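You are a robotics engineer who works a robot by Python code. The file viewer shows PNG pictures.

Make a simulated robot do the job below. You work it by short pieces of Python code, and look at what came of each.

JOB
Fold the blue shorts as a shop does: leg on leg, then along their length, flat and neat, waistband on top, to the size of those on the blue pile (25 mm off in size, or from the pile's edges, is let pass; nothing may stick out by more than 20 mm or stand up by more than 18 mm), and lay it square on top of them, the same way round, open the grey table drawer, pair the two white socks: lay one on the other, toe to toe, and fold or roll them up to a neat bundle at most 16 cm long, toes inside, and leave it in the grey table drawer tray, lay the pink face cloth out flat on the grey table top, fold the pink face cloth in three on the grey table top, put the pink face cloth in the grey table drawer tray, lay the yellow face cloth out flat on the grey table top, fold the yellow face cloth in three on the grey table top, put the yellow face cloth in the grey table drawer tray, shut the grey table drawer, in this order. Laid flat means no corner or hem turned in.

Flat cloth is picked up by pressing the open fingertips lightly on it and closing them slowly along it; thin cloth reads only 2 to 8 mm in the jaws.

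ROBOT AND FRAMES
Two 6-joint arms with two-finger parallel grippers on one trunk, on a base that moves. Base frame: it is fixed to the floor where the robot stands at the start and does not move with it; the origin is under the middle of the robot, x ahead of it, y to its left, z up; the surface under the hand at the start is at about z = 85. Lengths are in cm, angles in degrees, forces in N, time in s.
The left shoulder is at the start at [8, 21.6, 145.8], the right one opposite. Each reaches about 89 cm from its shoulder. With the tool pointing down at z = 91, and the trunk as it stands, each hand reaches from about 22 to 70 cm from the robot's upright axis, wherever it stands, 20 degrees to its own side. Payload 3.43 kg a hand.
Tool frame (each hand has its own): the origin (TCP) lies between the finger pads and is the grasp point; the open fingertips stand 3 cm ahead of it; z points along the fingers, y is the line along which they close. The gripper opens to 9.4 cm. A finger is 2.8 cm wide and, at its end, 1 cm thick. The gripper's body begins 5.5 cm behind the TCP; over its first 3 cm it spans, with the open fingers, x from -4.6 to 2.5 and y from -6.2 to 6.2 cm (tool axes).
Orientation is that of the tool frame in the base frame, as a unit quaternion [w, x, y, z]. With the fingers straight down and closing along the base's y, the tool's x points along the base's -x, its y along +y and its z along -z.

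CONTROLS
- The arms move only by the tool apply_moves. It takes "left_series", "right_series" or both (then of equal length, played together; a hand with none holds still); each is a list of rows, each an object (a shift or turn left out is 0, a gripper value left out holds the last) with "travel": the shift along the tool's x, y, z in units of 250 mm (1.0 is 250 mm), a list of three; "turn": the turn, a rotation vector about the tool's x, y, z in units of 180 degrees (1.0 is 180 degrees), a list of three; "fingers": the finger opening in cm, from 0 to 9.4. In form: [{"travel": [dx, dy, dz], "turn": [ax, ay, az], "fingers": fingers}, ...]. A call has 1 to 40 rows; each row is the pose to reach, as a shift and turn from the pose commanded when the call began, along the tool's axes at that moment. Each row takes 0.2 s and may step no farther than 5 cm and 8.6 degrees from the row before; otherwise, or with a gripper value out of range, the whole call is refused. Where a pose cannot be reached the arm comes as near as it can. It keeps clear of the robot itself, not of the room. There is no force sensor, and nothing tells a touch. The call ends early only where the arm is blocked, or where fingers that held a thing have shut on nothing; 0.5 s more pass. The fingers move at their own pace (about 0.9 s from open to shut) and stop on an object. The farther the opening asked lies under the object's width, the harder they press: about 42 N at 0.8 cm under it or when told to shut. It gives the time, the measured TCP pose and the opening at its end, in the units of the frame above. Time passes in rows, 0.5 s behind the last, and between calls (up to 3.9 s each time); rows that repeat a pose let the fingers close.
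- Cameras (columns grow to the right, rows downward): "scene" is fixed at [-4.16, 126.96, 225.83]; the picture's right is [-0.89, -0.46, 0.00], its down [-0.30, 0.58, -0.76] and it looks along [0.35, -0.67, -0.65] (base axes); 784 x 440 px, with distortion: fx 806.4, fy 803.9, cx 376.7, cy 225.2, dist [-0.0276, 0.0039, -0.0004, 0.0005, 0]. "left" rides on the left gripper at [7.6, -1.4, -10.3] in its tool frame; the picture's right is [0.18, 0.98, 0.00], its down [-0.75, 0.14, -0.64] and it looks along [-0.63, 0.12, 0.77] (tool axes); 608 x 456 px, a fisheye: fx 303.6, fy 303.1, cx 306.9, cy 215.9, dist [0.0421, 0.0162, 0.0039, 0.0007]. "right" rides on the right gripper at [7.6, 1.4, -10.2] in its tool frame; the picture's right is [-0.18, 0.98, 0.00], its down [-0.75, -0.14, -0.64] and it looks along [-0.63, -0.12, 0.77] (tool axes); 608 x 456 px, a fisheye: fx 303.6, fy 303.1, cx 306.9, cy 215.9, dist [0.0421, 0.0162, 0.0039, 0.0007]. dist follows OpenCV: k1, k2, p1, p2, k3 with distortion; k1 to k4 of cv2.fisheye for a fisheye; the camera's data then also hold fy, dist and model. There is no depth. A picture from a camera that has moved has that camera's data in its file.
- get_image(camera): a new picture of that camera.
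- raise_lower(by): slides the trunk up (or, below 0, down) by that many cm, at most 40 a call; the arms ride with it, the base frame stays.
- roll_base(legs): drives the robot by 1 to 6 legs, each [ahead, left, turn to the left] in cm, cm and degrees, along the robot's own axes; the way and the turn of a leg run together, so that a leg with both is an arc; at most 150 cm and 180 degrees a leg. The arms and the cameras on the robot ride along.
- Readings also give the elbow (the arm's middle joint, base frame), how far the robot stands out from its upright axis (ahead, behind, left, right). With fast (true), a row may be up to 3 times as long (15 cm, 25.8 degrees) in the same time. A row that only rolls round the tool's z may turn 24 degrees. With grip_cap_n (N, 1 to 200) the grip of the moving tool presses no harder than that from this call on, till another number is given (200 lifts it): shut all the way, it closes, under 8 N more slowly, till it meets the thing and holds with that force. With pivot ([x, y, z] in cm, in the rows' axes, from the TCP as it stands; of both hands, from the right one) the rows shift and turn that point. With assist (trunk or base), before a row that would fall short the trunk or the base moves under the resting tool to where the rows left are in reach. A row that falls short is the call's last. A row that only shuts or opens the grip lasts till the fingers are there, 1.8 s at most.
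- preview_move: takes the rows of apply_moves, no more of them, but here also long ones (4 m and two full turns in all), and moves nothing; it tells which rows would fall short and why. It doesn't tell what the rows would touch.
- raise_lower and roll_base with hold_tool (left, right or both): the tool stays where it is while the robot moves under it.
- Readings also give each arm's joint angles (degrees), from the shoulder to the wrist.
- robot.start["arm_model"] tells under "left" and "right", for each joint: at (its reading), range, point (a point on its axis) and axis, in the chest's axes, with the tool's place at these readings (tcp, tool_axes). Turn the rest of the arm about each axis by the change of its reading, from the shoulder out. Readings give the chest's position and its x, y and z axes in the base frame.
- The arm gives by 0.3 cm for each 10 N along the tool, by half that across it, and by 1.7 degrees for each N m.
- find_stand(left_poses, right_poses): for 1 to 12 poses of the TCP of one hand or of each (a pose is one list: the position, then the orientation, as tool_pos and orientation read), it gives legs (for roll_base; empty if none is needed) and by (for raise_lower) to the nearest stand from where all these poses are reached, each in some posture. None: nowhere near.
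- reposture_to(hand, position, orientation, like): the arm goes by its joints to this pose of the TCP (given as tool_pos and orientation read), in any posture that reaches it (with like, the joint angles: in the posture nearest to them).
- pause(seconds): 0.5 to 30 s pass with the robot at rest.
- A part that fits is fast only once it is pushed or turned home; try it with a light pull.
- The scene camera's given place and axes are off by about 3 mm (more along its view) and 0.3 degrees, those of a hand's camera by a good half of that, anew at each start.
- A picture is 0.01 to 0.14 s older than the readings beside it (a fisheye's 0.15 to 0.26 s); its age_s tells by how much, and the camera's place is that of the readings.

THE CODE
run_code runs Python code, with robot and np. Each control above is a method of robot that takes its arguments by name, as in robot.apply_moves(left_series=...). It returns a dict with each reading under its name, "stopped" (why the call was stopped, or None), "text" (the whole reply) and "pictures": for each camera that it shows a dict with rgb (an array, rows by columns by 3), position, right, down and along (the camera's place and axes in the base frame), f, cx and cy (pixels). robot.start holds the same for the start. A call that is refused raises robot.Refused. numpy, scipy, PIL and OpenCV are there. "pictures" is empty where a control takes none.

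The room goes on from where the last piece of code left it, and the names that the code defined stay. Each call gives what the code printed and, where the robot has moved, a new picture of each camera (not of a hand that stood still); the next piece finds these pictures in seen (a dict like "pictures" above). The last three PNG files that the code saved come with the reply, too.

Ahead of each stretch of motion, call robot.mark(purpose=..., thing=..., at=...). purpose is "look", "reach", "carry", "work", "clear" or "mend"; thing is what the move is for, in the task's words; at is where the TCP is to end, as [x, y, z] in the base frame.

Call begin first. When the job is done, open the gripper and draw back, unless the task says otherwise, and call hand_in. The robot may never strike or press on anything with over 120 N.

Request:
begin()

```text
The code runs in /workdir/runs/start0.
t: 0.0
left_tool_pos: [44.97, 10.17, 100.0]
left_orientation: [0.001, -0.001, 1.0, 0.0]
left_gripper_width: 9.4
left_joint angles: [-17.1, 7.4, 0.0, 107.8, 0.0, -115.2, 17.3]
left_elbow: [16.0, 19.1, 110.3]
right_tool_pos: [46.45, -31.3, 99.99]
right_orientation: [0.0, 0.001, 1.0, 0.0]
right_gripper_width: 9.4
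right_joint angles: [14.2, 8.9, 0.0, 105.9, 0.0, -114.8, -14.1]
right_elbow: [17.0, -23.8, 110.6]
trunk travel left (down, up): [-78.9, 5.1]
robot x, y, heading: [-0.15, -0.0, 0.1]
stands out: [51.0, 33.0, 30.0, 38.0]
chest position: [0.03, -0.01, 145.77]
chest axes: [[1.0, 0.0, -0.0002], [0.0, 1.0, 0.0], [0.0002, 0.0, 1.0]]
at 0 s; pictures: scene, right, left
```

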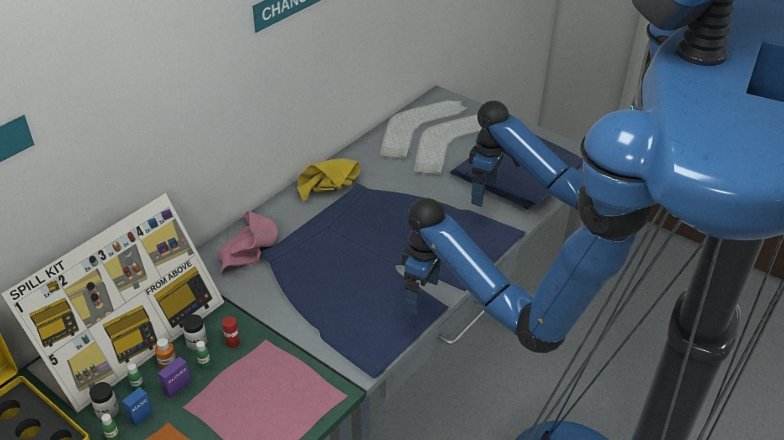

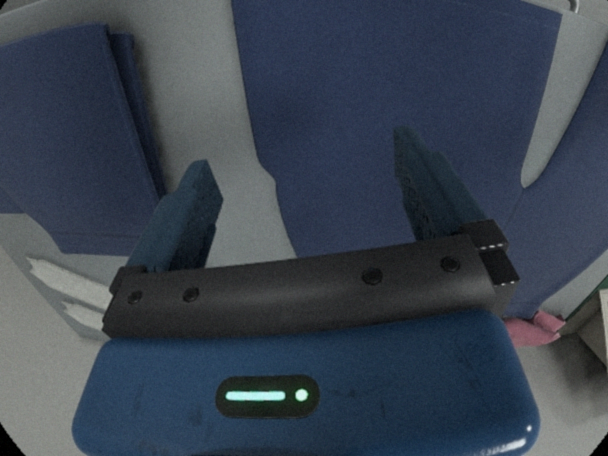

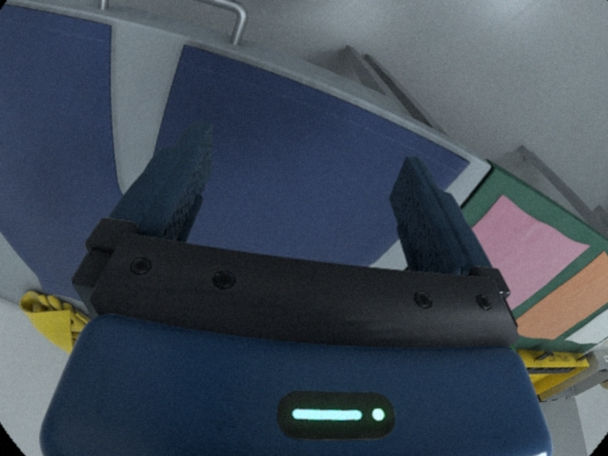

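```python
import numpy as np, cv2, json
from PIL import Image
print(robot.start.keys())
for k,v in robot.start.items():
    if k not in('pictures',): print(k, v)
for c,p in robot.start['pictures'].items():
    print(c,{k:(v if k!='rgb' else v.shape) for k,v in p.items()})
im=robot.start['pictures']['scene']['rgb']
Image.fromarray(im).crop((180,60,620,420)).resize((1320,1080),Image.LANCZOS).save('s0.png')
print([m for m in dir(robot) if not m.startswith('_')])
```

```text
dict_keys(['stopped', 'text', 't', 'left_tool_pos', 'left_orientation', 'left_gripper_width', 'left_joint angles', 'left_elbow', 'right_tool_pos', 'right_orientation', 'right_gripper_width', 'right_joint angles', 'right_elbow', 'trunk travel left (down, up)', 'robot x, y, heading', 'stands out', 'chest position', 'chest axes', 'pictures', 'arm_model'])
stopped None
text t: 0.0
left_tool_pos: [44.97, 10.17, 100.0]
left_orientation: [0.001, -0.001, 1.0, 0.0]
left_gripper_width: 9.4
left_joint angles: [-17.1, 7.4, 0.0, 107.8, 0.0, -115.2, 17.3]
left_elbow: [16.0, 19.1, 110.3]
right_tool_pos: [46.45, -31.3, 99.99]
right_orientation: [0.0, 0.001, 1.0, 0.0]
right_gripper_width: 9.4
right_joint angles: [14.2, 8.9, 0.0, 105.9, 0.0, -114.8, -14.1]
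right_elbow: [17.0, -23.8, 110.6]
trunk travel left (down, up): [-78.9, 5.1]
robot x, y, heading: [-0.15, -0.0, 0.1]
stands out: [51.0, 33.0, 30.0, 38.0]
chest position: [0.03, -0.01, 145.77]
chest axes: [[1.0, 0.0, -0.0002], [0.0, 1.0, 0.0], [0.0002, 0.0, 1.0]]
t 0.0
left_tool_pos [44.97, 10.17, 100.0]
left_orientation [0.001, -0.001, 1.0, 0.0]
left_gripper_width 9.4
left_joint angles [-17.1, 7.4, 0.0, 107.8, 0.0, -115.2, 17.3]
left_elbow [16.0, 19.1, 110.3]
right_tool_pos [46.45, -31.3, 99.99]
right_orientation [0.0, 0.001, 1.0, 0.0]
right_gripper_width 9.4
right_joint angles [14.2, 8.9, 0.0, 105.9, 0.0, -114.8, -14.1]
right_elbow [17.0, -23.8, 110.6]
trunk travel left (down, up) [-78.9, 5.1]
robot x, y, heading [-0.15, -0.0, 0.1]
stands out [51.0, 33.0, 30.0, 38.0]
chest position [0.03, -0.01, 145.77]
chest axes [[1.0, 0.0, -0.0002], [0.0, 1.0, 0.0], [0.0002, 0.0, 1.0]]
arm_model {'left': {'at': [-17.14, 7.41, 0.0, 107.84, -0.02, -115.18, 17.25], 'range': [[-107.0, 107.0], [-66.0, 124.0], [0.0, 0.0], [2.0, 147.0], [-164.0, 164.0], [-115.0, 115.0], [-172.0, 172.0]], 'point': [[7.97, 21.57, 10.21], [7.97, 21.57, 0.02], [9.31, 21.16, -10.76], [15.95, 19.11, -35.44], [26.24, 15.93, -34.45], [44.9, 10.18, -25.24], [44.91, 10.18, -32.24]], 'axis': [[-0.0002, 0.0, 1.0], [-0.2948, -0.9556, 0.0], [0.0, 0.0, 0.0], [-0.2948, -0.9556, 0.0], [-0.8642, 0.2666, -0.4267], [-0.2946, -0.9556, -0.0004], [-0.0014, 0.0, 1.0]], 'slides': [False, False, False, False, False, False, False], 'tcp': [44.93, 10.18, -45.74], 'tool_axes': [[-1.0, -0.0021, -0.0014], [-0.0021, 1.0, 0.0], [0.0014, 0.0, -1.0]]}, 'right': {'at': [14.21, 8.89, 0.0, 105.93, -0.01, -114.78, -14.08], 'range': [[-107.0, 107.0], [-66.0, 124.0], [0.0, 0.0], [2.0, 147.0], [-164.0, 164.0], [-115.0, 115.0], [-172.0, 172.0]], 'point':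 [[7.97, -21.56, 10.21], [7.97, -21.56, 0.02], [9.6, -21.97, -10.72], [16.95, -23.83, -35.21], [27.4, -26.48, -34.3], [46.4, -31.29, -25.23], [46.4, -31.29, -32.23]], 'axis': [[0.0002, 0.0, -1.0], [-0.2455, -0.9694, 0.0], [0.0, 0.0, 0.0], [-0.2455, -0.9694, 0.0], [0.8798, -0.2228, 0.42], [-0.2455, -0.9694, 0.0001], [0.0008, -0.0003, -1.0]], 'slides': [False, False, False, False, False, False, False], 'tcp': [46.41, -31.29, -45.73], 'tool_axes': [[-1.0, 0.0024, -0.0008], [0.0024, 1.0, -0.0003], [0.0008, -0.0003, -1.0]]}}
scene {'position': array([ -4.16, 126.96, 225.83]), 'right': array([-0.888 , -0.4598,  0.    ]), 'down': array([-0.3003,  0.5799, -0.7574]), 'along': array([ 0.3483, -0.6725, -0.653 ]), 'f': 806.4, 'cx': 376.7, 'cy': 225.2, 'fy': 803.9, 'dist': array([-0.0276,  0.0039, -0.0004,  0.0005,  0.    ]), 'model': 'radial', 'age_s': 0.052, 'rgb': (440, 784, 3)}
right {'position': array([ 38.91, -29.84, 110.18]), 'right': array([ 1.876e-01,  9.823e-01, -1.000e-04]), 'down': array([ 0.7537, -0.144 ,  0.6412]), 'along': array([ 0.6298, -0.1205, -0.7673]), 'f': 303.6, 'cx': 306.9, 'cy': 215.9, 'fy': 303.1, 'dist': array([0.0421, 0.0162, 0.0039, 0.0007]), 'model': 'fisheye', 'age_s': 0.223, 'rgb': (456, 608, 3)}
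left {'position': array([ 37.42,   8.78, 110.22]), 'right': array([-1.850e-01,  9.827e-01,  7.000e-04]), 'down': array([0.7537, 0.1414, 0.6418]), 'along': array([ 0.6307,  0.1192, -0.7668]), 'f': 303.6, 'cx': 306.9, 'cy': 215.9, 'fy': 303.1, 'dist': array([0.0421, 0.0162, 0.0039, 0.0007]), 'model': 'fisheye', 'age_s': 0.227, 'rgb': (456, 608, 3)}
['Refused', 'start']
at 0 s; pictures: s0.png
```

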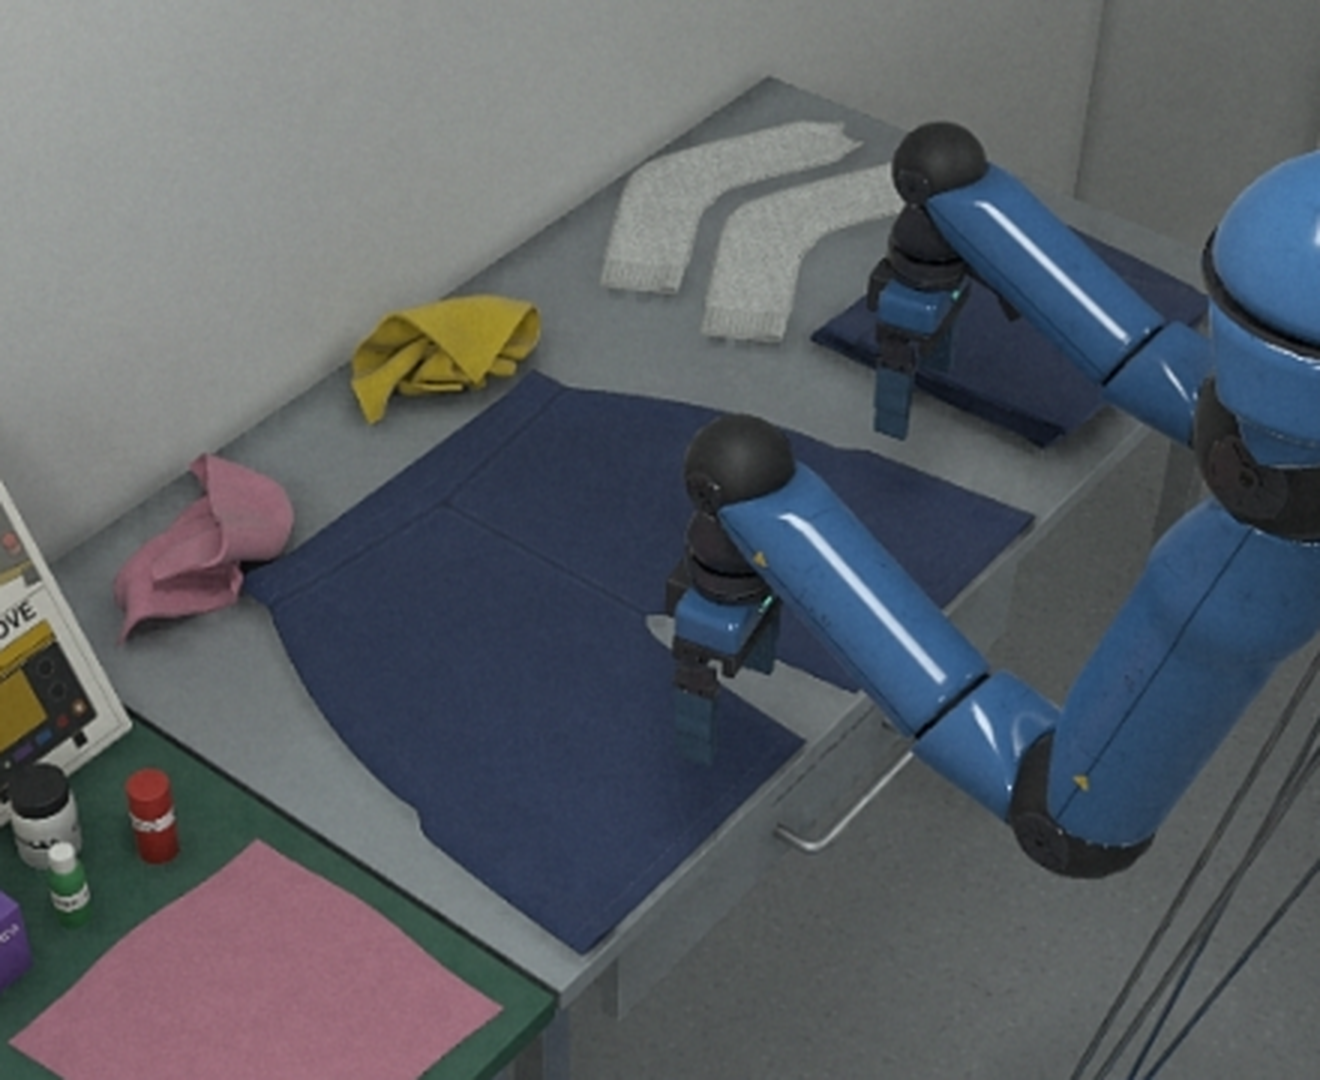

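```python
from scipy.spatial.transform import Rotation as Rot, Slerp
def proj(p,P):
    P=np.asarray(P,float); d=P-np.asarray(p['position'])
    X=d@np.asarray(p['right']);Y=d@np.asarray(p['down']);Z=d@np.asarray(p['along'])
    k=p['dist']
    if p['model']=='fisheye':
        r=np.hypot(X,Y); th=np.arctan2(r,Z)
        td=th*(1+k[0]*th**2+k[1]*th**4+k[2]*th**6+k[3]*th**8)
        s=td/np.maximum(r,1e-9)
        u=X*s;v=Y*s
        u=np.where(th>1.5,1e3,u)
    else:
        x=X/Z;y=Y/Z;r2=x*x+y*y
        c=1+k[0]*r2+k[1]*r2**2+k[4]*r2**3
        u=x*c+2*k[2]*x*y+k[3]*(r2+2*x*x);v=y*c+k[2]*(r2+2*y*y)+2*k[3]*x*y
    return np.stack([u*p['f']+p['cx'],v*p['fy']+p['cy']],-1)
def ray(p,uv):
    K=np.array([[p['f'],0,p['cx']],[0,p['fy'],p['cy']],[0,0,1]])
    k=np.array(p['dist'],float)
    if p['model']=='fisheye':
        x=(uv[0]-p['cx'])/p['f'];y=(uv[1]-p['cy'])/p['fy'];td=np.hypot(x,y);th=td
        for i in range(30): th=td/(1+k[0]*th**2+k[1]*th**4+k[2]*th**6+k[3]*th**8)
        s=np.sin(th)/max(td,1e-9);c=np.array([x*s,y*s,np.cos(th)])
    else:
        q=cv2.undistortPoints(np.array([[uv]],float),K,k)[0,0];c=np.array([q[0],q[1],1])
    d=c[0]*np.asarray(p['right'])+c[1]*np.asarray(p['down'])+c[2]*np.asarray(p['along'])
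    return d/np.linalg.norm(d)
def hit(p,uv,z=85.):
    d=ray(p,uv);o=np.asarray(p['position']);return o+d*(z-o[2])/d[2]
def tri(obs):
    A=np.zeros((3,3));b=np.zeros(3)
    for p,uv in obs:
        d=ray(p,uv);M=np.eye(3)-np.outer(d,d);A+=M;b+=M@np.asarray(p['position'])
    X=np.linalg.solve(A,b)
    return X,[np.round(proj(p,X)-np.array(uv),1) for p,uv in obs]
def ortho(p,xr=(20,100),yr=(-85,45),z=85.,s=10,grid=5,gain=1.0,gamma=1.0):
    xs=np.arange(xr[1],xr[0],-1/s);ys=np.arange(yr[1],yr[0],-1/s)
    Y,X=np.meshgrid(ys,xs)
    uv=proj(p,np.stack([X,Y,np.full_like(X,z)],-1)).astype(np.float32)
    im=cv2.remap(np.ascontiguousarray(p['rgb']),uv[...,0],uv[...,1],cv2.INTER_CUBIC)
    im=(np.clip((im/255.)**gamma*gain,0,1)*255).astype(np.uint8)
    if grid:
        ov=im.copy()
        for x in np.arange(np.ceil(xr[0]/grid)*grid,xr[1],grid):
            r=int(round((xr[1]-x)*s));cv2.line(ov,(0,r),(im.shape[1],r),(255,255,0),1)
        for y in np.arange(np.ceil(yr[0]/grid)*grid,yr[1],grid):
            c=int(round((yr[1]-y)*s));cv2.line(ov,(c,0),(c,im.shape[0]),(255,255,0),1)
        im=cv2.addWeighted(im,.8,ov,.2,0)
        for x in np.arange(np.ceil(xr[0]/grid)*grid,xr[1],grid):
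            r=int(round((xr[1]-x)*s));cv2.putText(im,'%g'%x,(2,r-2),0,.4,(255,60,60),1)
        for y in np.arange(np.ceil(yr[0]/grid)*grid,yr[1],grid):
            c=int(round((yr[1]-y)*s));cv2.putText(im,'%g'%y,(c+2,12),0,.4,(255,60,60),1)
    return im
def save(im,n): Image.fromarray(im).save(n)
def crop(p,box,s,n,gamma=1.0,gain=1.0):
    im=Image.fromarray((np.clip((p['rgb']/255.)**gamma*gain,0,1)*255).astype(np.uint8)).crop(box)
    im.resize((int(im.width*s),int(im.height*s)),Image.BICUBIC).save(n)
P0=robot.start['pictures']
for c in P0: save(ortho(P0[c],gamma=.7),'o_%s.png'%c)
```

```text
at 0 s; pictures: o_scene.png, o_right.png, o_left.png
```

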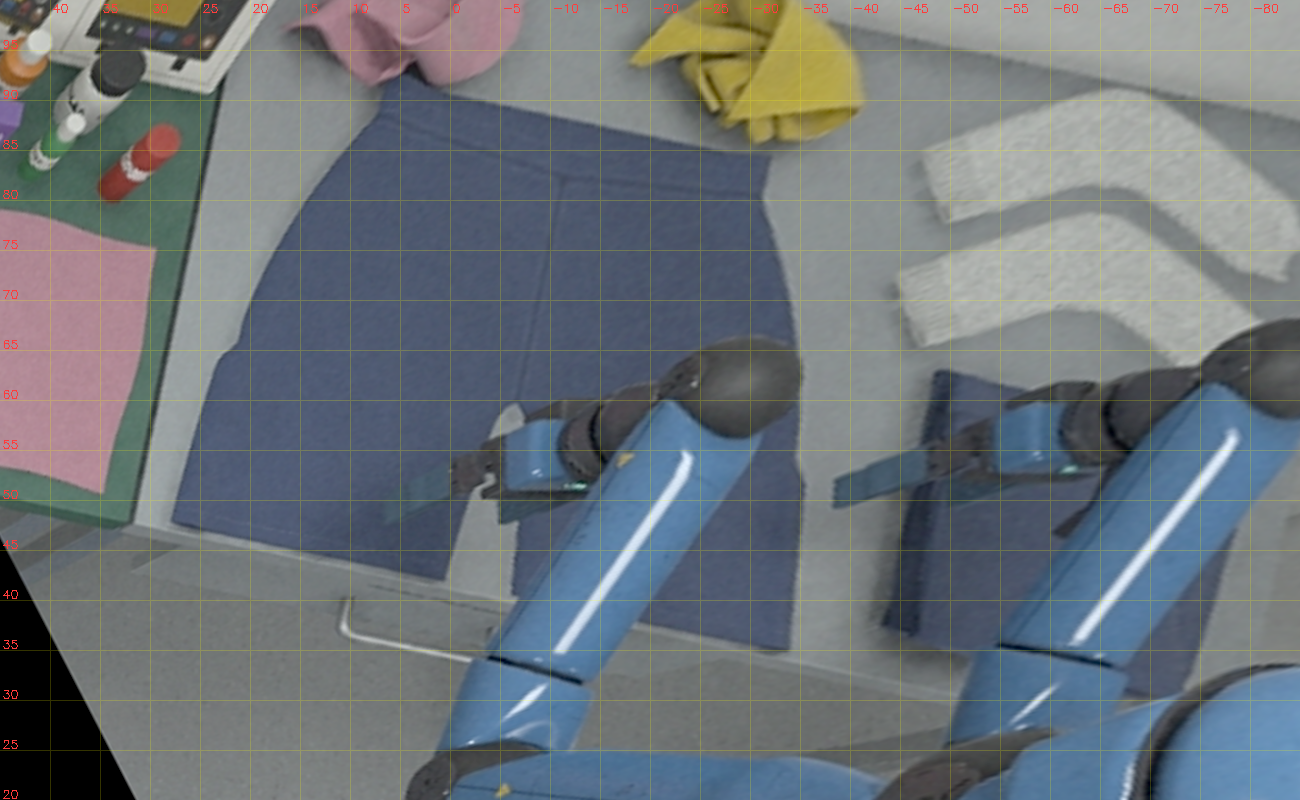

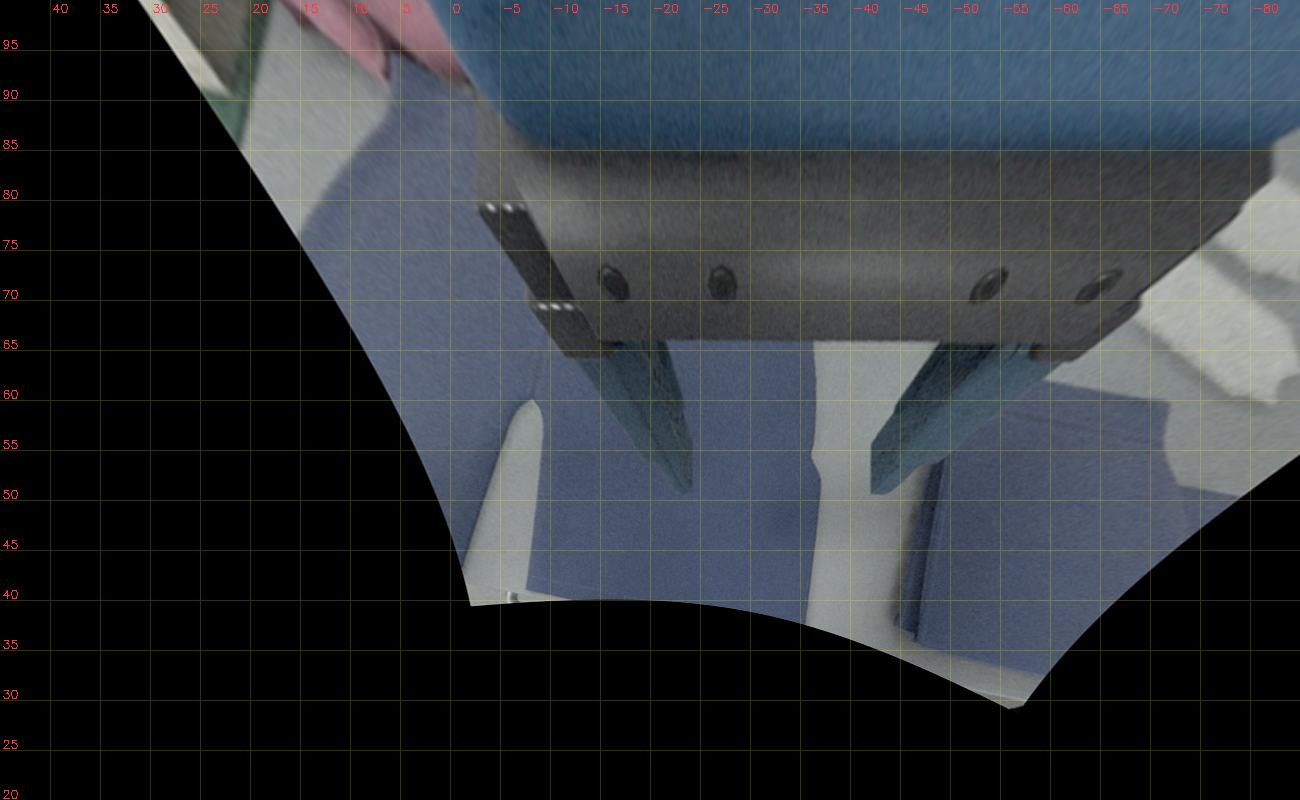

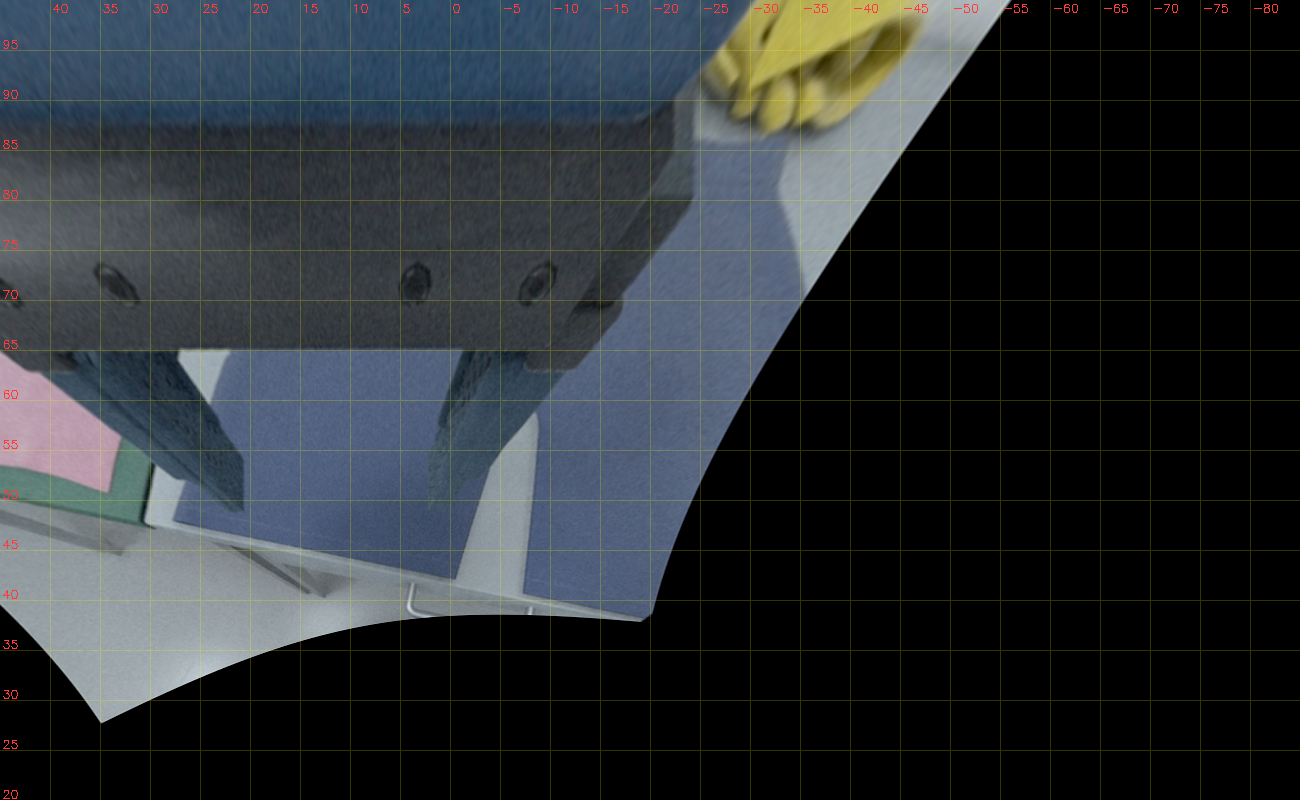

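```python
import time
def avg(cam,n=6):
    ps=[robot.get_image(camera=cam)['pictures'][cam] for i in range(n)]
    p=dict(ps[-1]);p['rgb']=np.mean([q['rgb'].astype(float) for q in ps],0).round().astype(np.uint8)
    return p
t0=time.time()
r=robot.get_image(camera='scene');print(r['text'],time.time()-t0)
print(np.abs(r['pictures']['scene']['rgb'].astype(int)-P0['scene']['rgb']).mean())
crop(P0['right'],(0,0,260,340),4,'a.png',gamma=.6,gain=1.2)
crop(P0['scene'],(350,70,620,250),5,'b.png',gamma=.6)
crop(P0['scene'],(320,200,620,440),4,'c.png',gamma=.6)
```

```text
taken 1.1163418292999268
1.560576105442177
at 0 s; pictures: a.png, b.png, c.png
```

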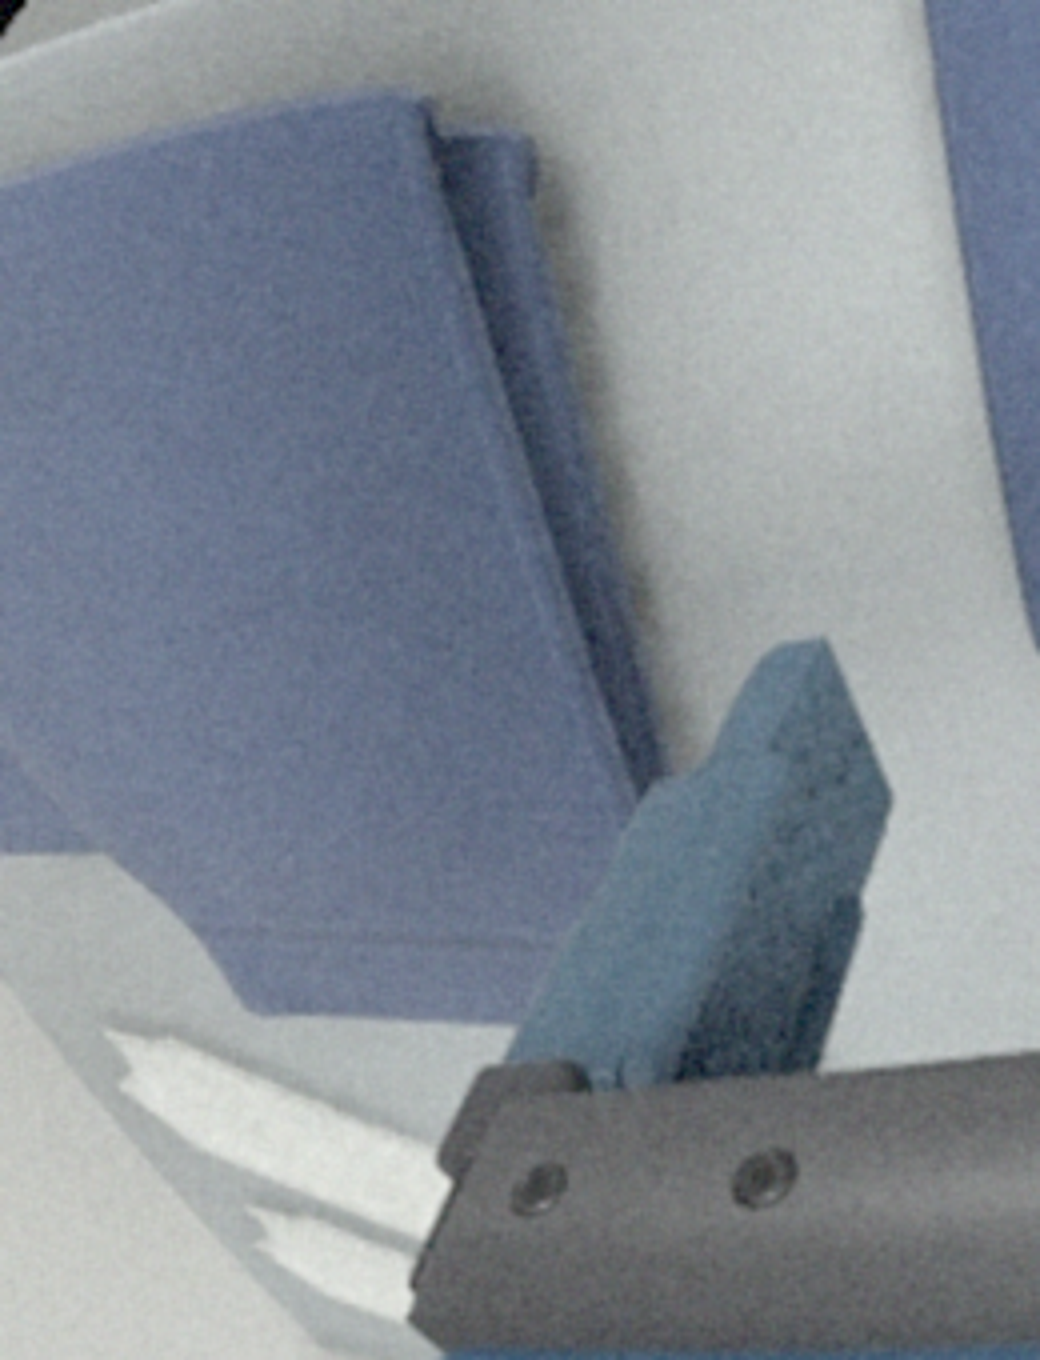

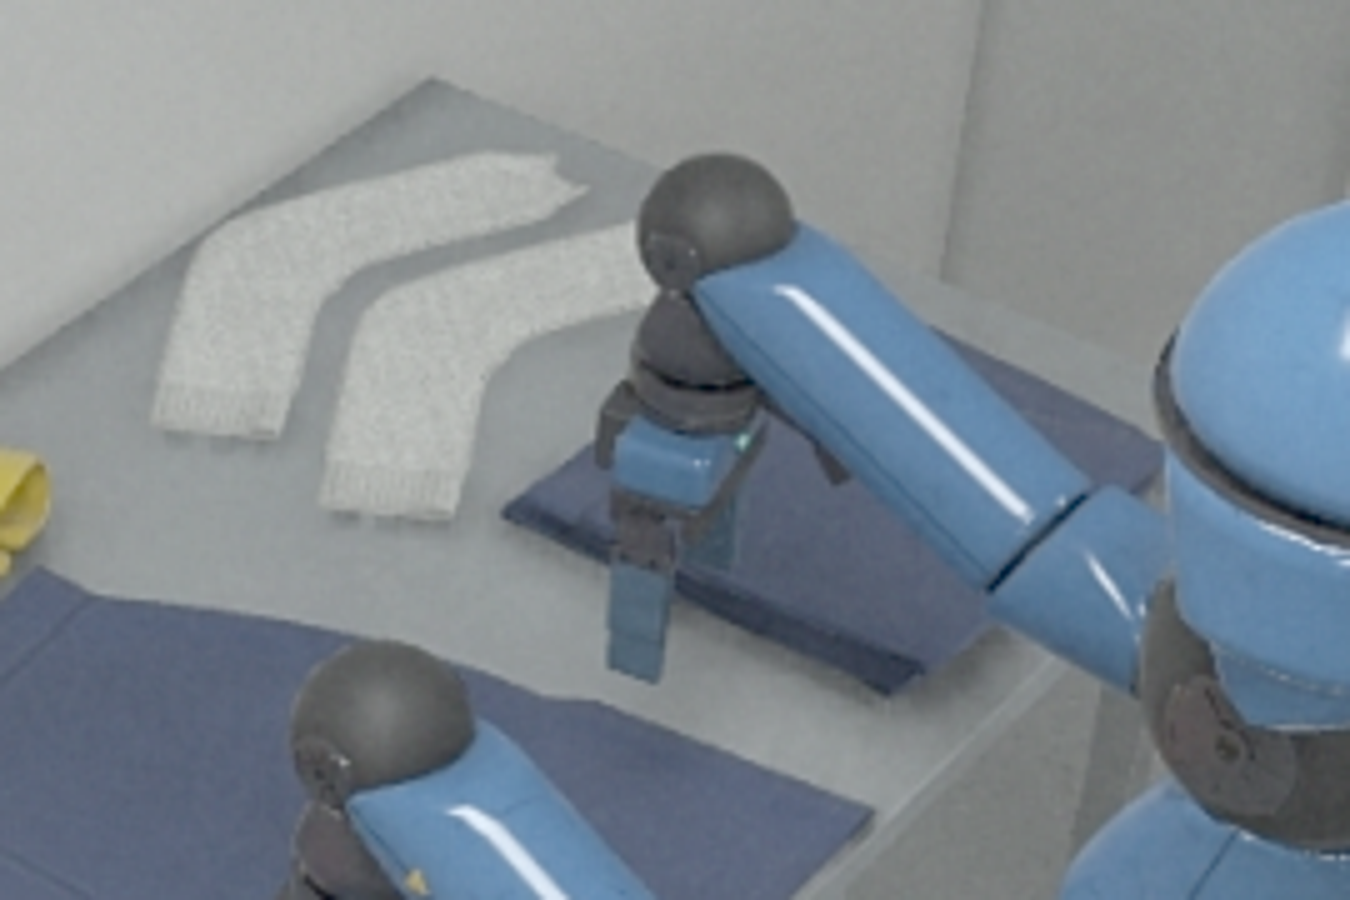

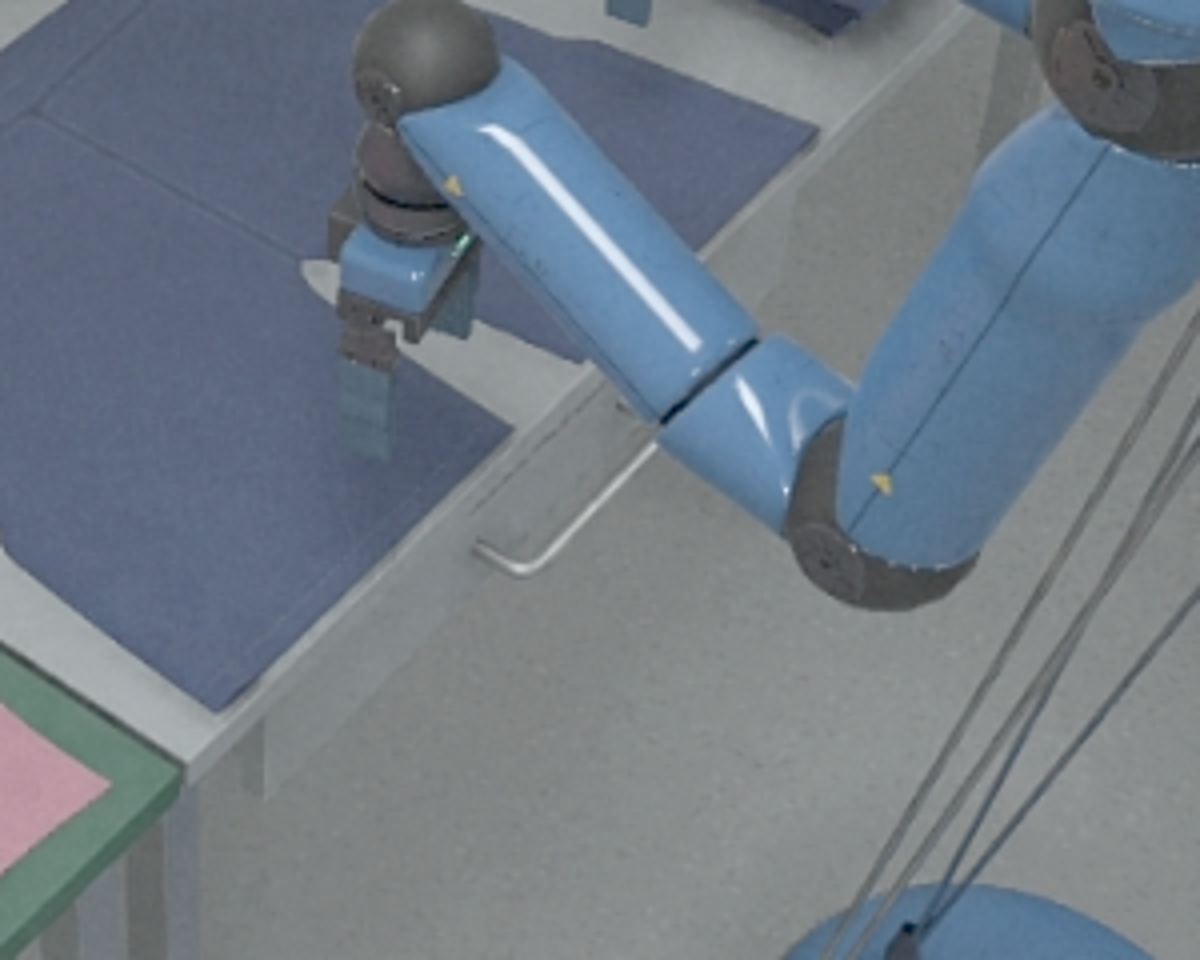

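```python
A0={c:avg(c,8) for c in ('scene','left','right')}
crop(A0['right'],(0,0,260,340),4,'a.png',gamma=.8,gain=2.2)
crop(A0['scene'],(430,100,610,230),7,'b.png',gamma=.8,gain=2.2)
crop(A0['left'],(0,0,608,300),2.5,'c.png',gamma=.8,gain=1.5)
```

```text
at 0 s; pictures: a.png, b.png, c.png
```

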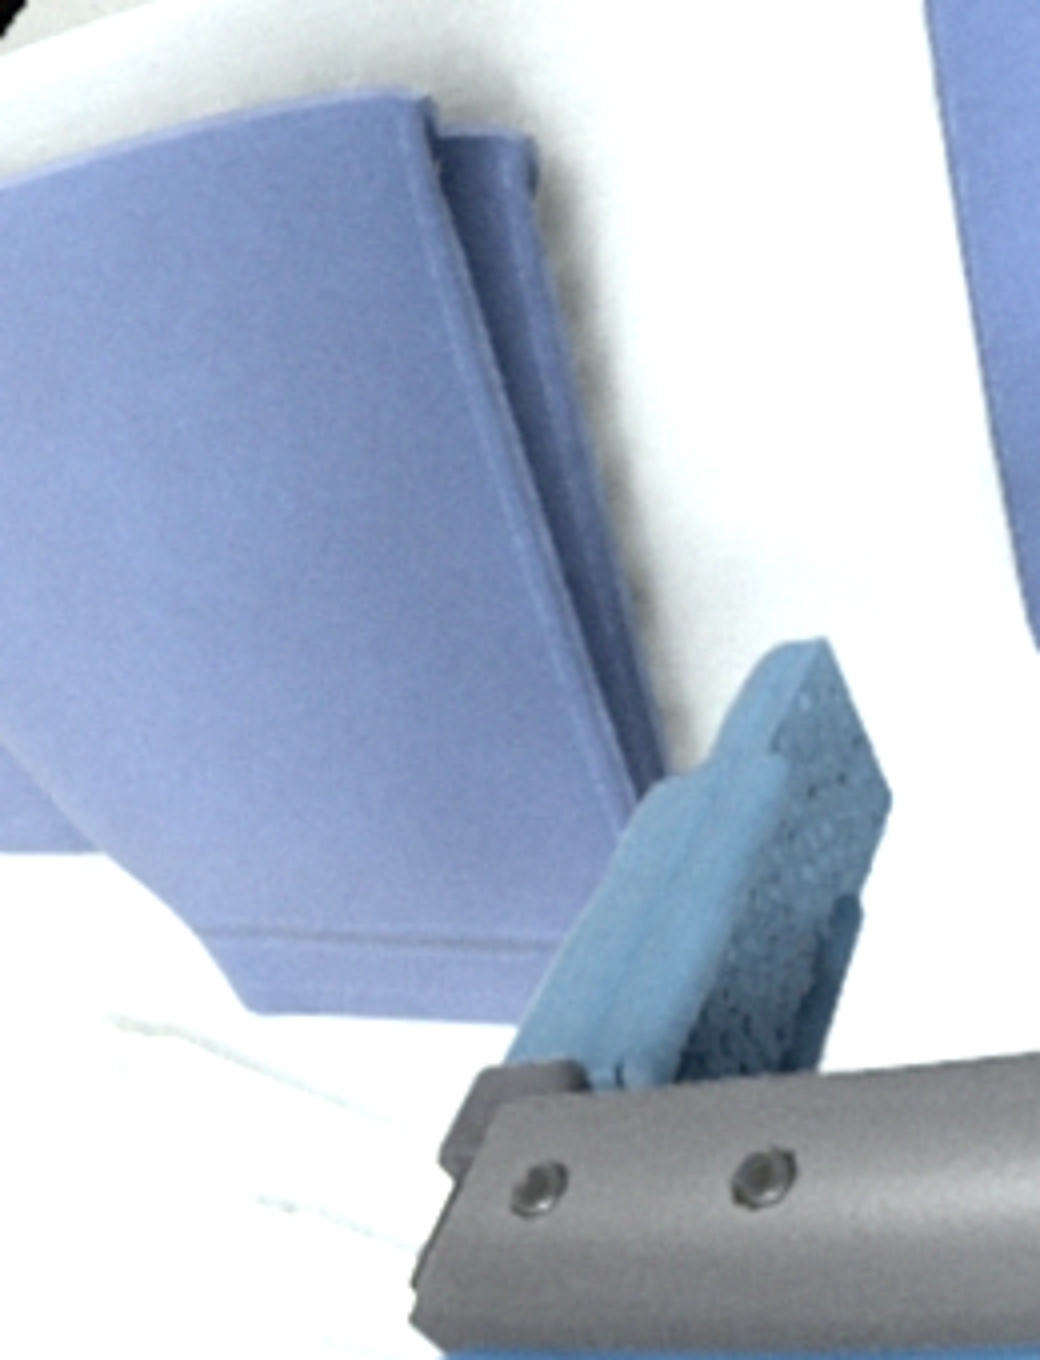

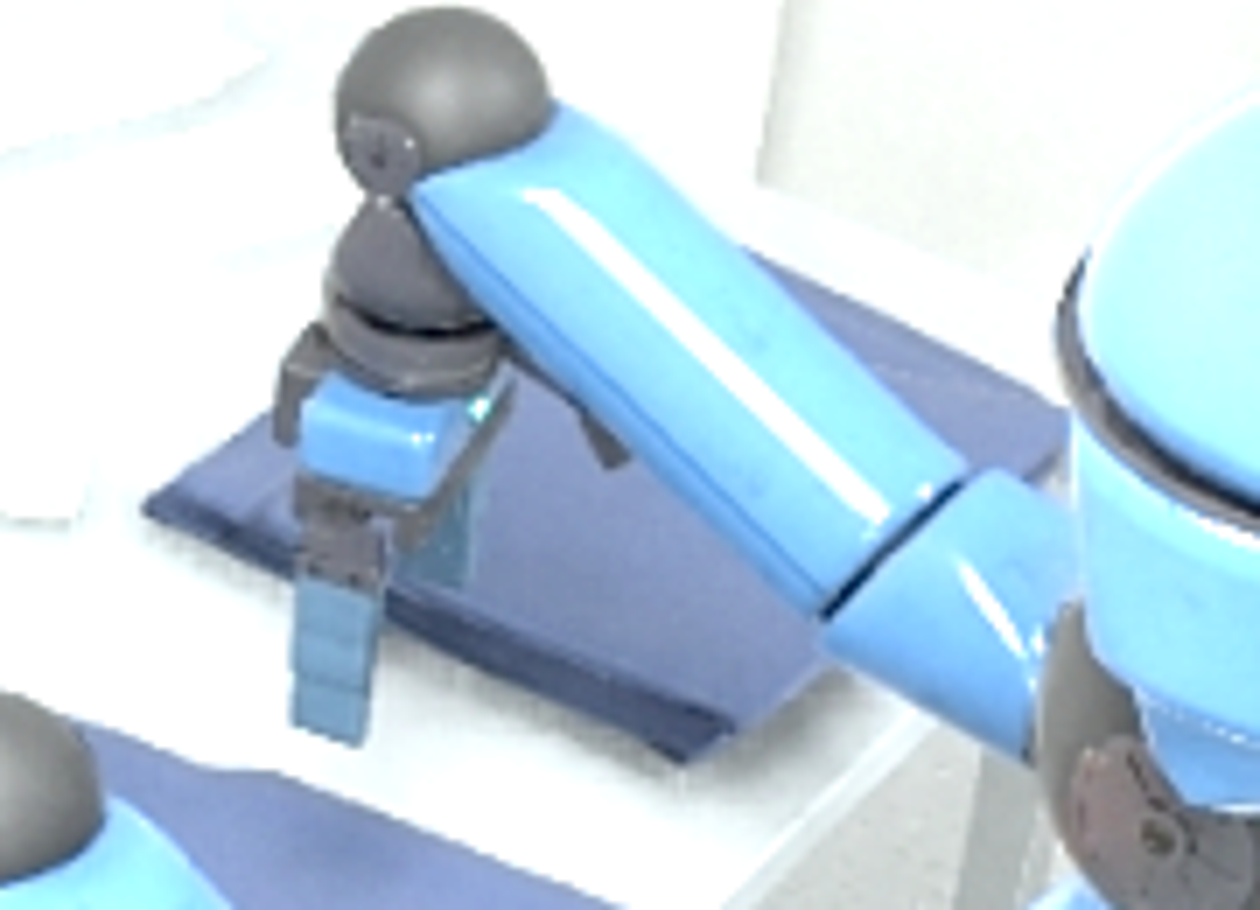

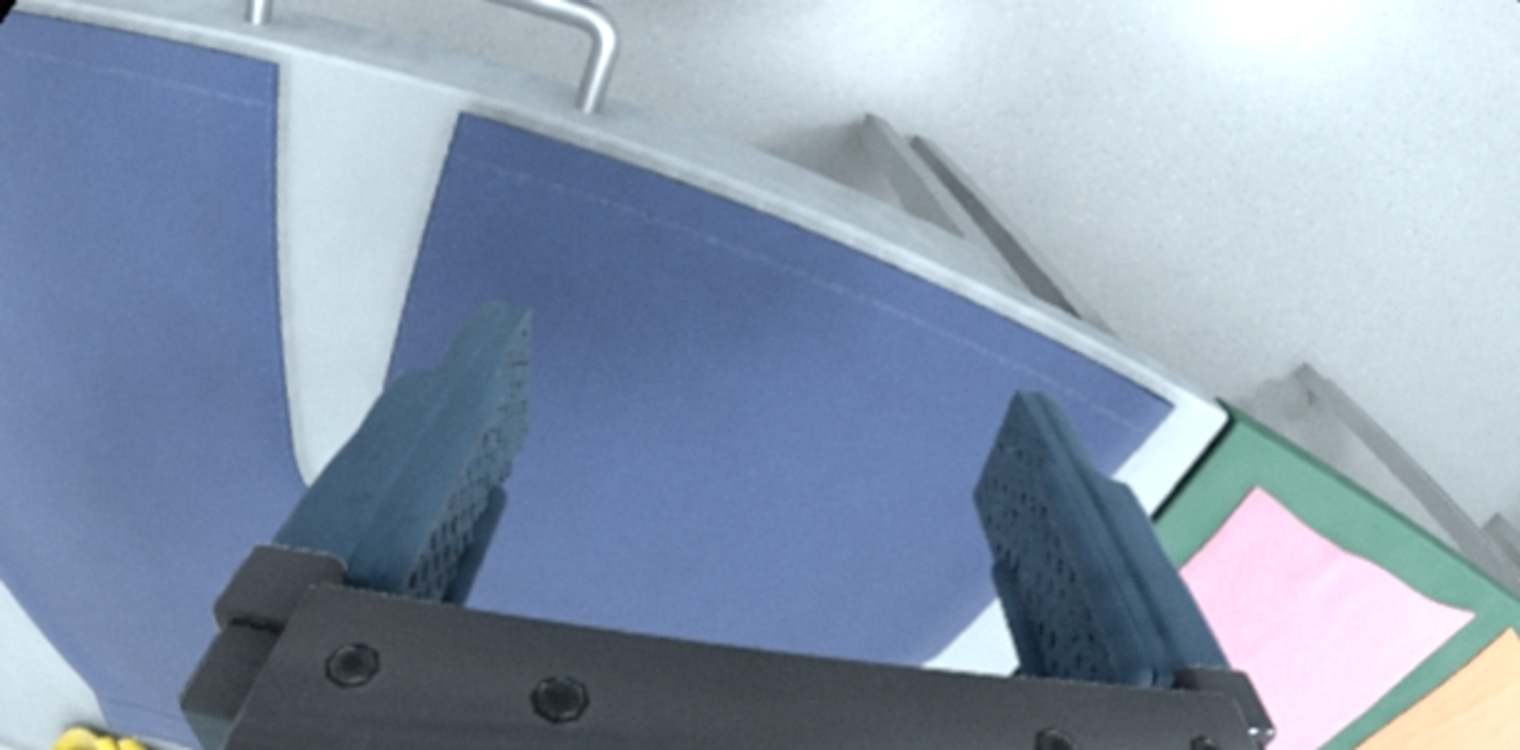

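```python
from scipy.optimize import least_squares
def px(u,v,s,ox=0,oy=0): return (ox+u/s-.5,oy+v/s-.5)
sc=lambda u,v:px(u,v,4,320,200); sb=lambda u,v:px(u,v,5,350,70); lf=lambda u,v:px(u,v,2.5); rt=lambda u,v:px(u,v,4)
feat=[{'scene':sc(220,712),'left':lf(1175,405)},
{'scene':sc(513,428),'left':lf(461,112)},
{'scene':sc(581,361),'left':lf(279,63),'right':(561,13)},
{'scene':sc(303,262),'right':(524,187)},
{'scene':sc(110,784),'left':lf(1257,487)},
{'scene':sb(588,188),'right':rt(252,1208)},
{'scene':sb(90,594),'left':lf(97,692)},
{'scene':sb(548,697),'right':(275,182)},
{'scene':sb(598,700),'right':(259,162)},
]
known=[(sb(608,667),[46.45+1.4,-25.6,97]),(sb(657,683),[46.45-1.4,-25.6,97]),(sc(388,460),[44.97-1.4,15.87,97])]
def adj(p,rv,dp=(0,0,0)):
    q=dict(p);R=Rot.from_rotvec(np.radians(rv)).as_matrix()
    for k in('right','down','along'):q[k]=R@p[k]
    q['position']=p['position']+np.array(dp);return q
def res(x):
    cams={c:adj(A0[c],x[6*i:6*i+3],x[6*i+3:6*i+6]) for i,c in enumerate(('scene','left','right'))}
    z=x[18];r=[]
    for i,f in enumerate(feat):
        P=np.r_[x[19+2*i:21+2*i],z]
        for c,uv in f.items(): r+=list((proj(cams[c],P)-uv)/(.6 if c=='scene' else 1.))
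    for uv,P in known: r+=list((proj(cams['scene'],np.array(P))-uv)/.7)
    r+=list(x[0:3]/.3)+list(x[3:6]/.35)+list(x[6:9]/.18)+list(x[9:12]/.18)+list(x[12:15]/.18)+list(x[15:18]/.18)
    return np.array(r)
x0=np.r_[np.zeros(18),85,np.concatenate([hit(A0['scene'],f['scene'])[:2] for f in feat])]
s=least_squares(res,x0);print(np.round(s.x,2));print(np.round(s.fun,1))
CAL=s.x.copy()
def S(p): return adj(p,CAL[0:3],CAL[3:6])
SC=S(A0['scene'])
s7=lambda u,v:px(u,v,7,430,100)
print('pile top near-left',tri([(SC,s7(722,712)),(A0['right'],rt(420,97))]))
print('pile low near-left',tri([(SC,s7(680,745)),(A0['right'],rt(528,137))]))
print('handle',tri([(SC,sc(520,571)),(A0['left'],lf(602,25))]))
save(ortho(SC,xr=(20,110),yr=(-105,40),gamma=.7),'o.png')
```

```text
[-2.300e-01 -1.000e-02  5.000e-02 -2.000e-02  9.000e-02  1.000e-01
 -9.000e-02 -6.000e-02  0.000e+00  2.200e-01 -1.400e-01 -1.600e-01
 -0.000e+00 -6.000e-02  8.000e-02 -1.100e-01  1.400e-01  1.600e-01
  8.500e+01  4.805e+01  2.722e+01  4.237e+01 -5.600e-01  4.092e+01
 -7.360e+00  6.012e+01 -7.740e+00  5.101e+01  3.400e+01  7.256e+01
 -8.518e+01  8.124e+01 -3.239e+01  5.465e+01 -3.595e+01  5.210e+01
 -3.691e+01]
[-0.9  1.5 -1.2 -0.8  0.9 -0.8  0.5  0.3  0.1  0.7 -0.3  0.2 -0.   0.
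  0.5 -0.8  0.7  0.3  0.5 -0.2  0.3  0.6  0.3  0.5 -0.2  1.   0.1 -0.1
  0.1 -0.  -0.4 -0.5  0.  -0.4 -0.6 -0.3 -0.1 -0.4 -0.4 -0.1  0.2 -0.1
 -0.3 -0.1 -0.8 -0.   0.2 -0.1  0.3  0.3 -0.5 -0.3  0.   1.2 -0.8 -0.9
 -0.  -0.3  0.4 -0.6  0.8  0.9]
pile top near-left (array([ 36.38597405, -43.73599094,  88.96178175]), [array([ 0.6, -0.3]), array([2.4, 1.2])])
pile low near-left (array([ 37.69974718, -43.00193681,  87.27204549]), [array([ 0.3, -0.1]), array([1.1, 0.8])])
handle (array([39.81361331,  2.32465992, 76.03498337]), [array([1.5, 0.2]), array([0.8, 3.5])])
at 0 s; pictures: o.png
```

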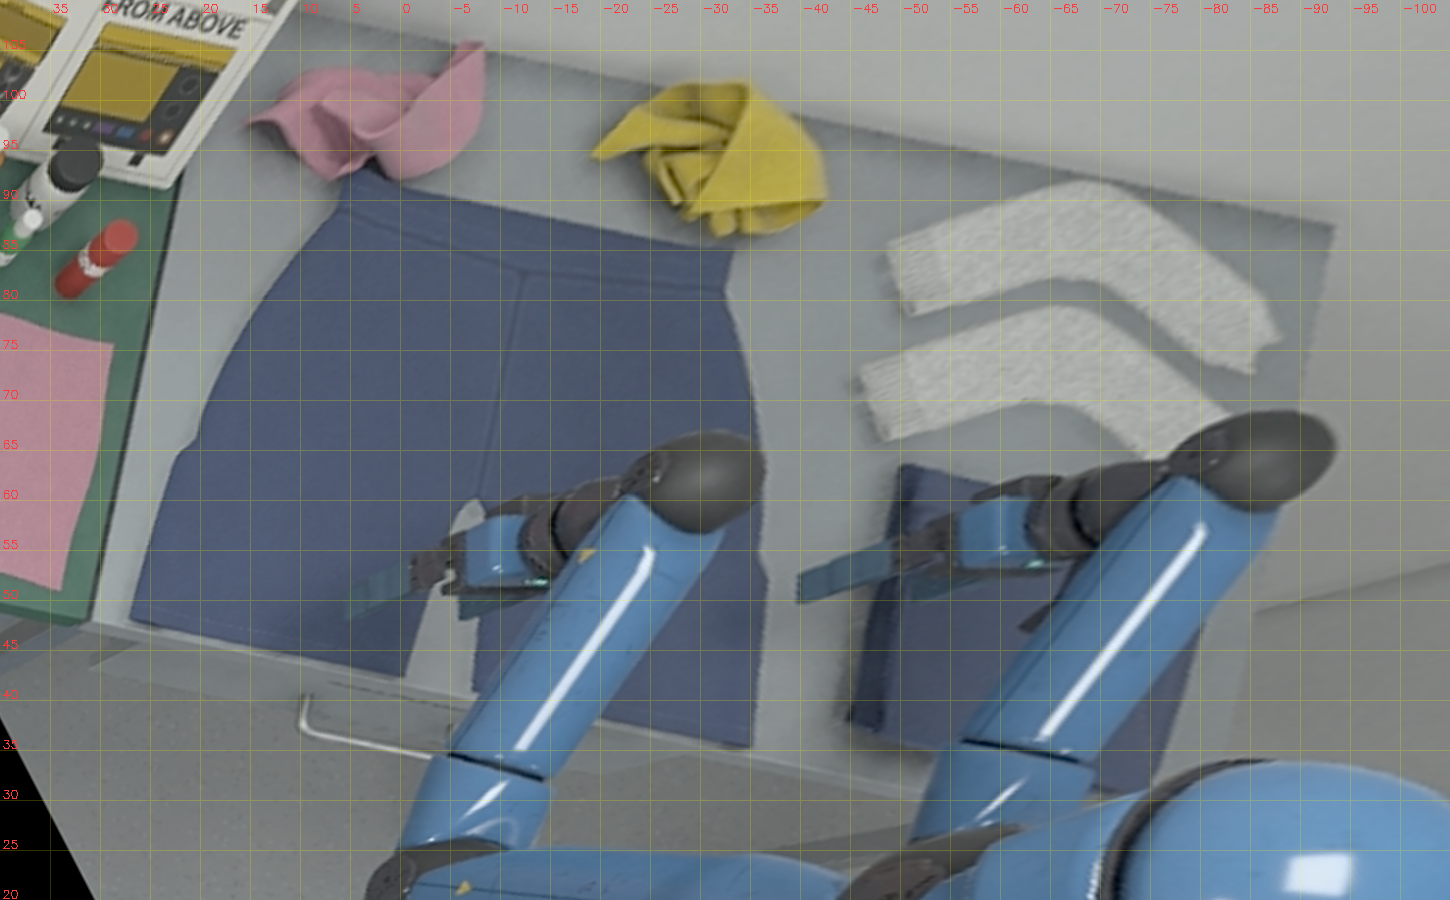

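```python
TH=np.radians(-11.6)
RT=Rot.from_euler('z',TH).as_matrix()   # table->base
def B(p): return np.asarray(p,float)@RT.T
def T(p): return np.asarray(p,float)@RT
def toT(p):
    q=dict(p)
    for k in('position','right','down','along'): q[k]=T(p[k])
    return q
def cam(p,name):
    if name=='scene': return toT(S(p))
    return toT(p)
C0={c:cam(A0[c],c) for c in A0}
save(ortho(C0['scene'],xr=(30,110),yr=(-80,45),s=11,gamma=.7),'o.png')
a=ortho(C0['scene'],xr=(35,75),yr=(-72,-30),z=89,s=18,gamma=.8,gain=2)
b=ortho(C0['right'],xr=(35,75),yr=(-72,-30),z=89,s=18,gamma=.8,gain=2)
save(np.hstack([a,b]),'a.png')
```

```text
at 0 s; pictures: o.png, a.png
```

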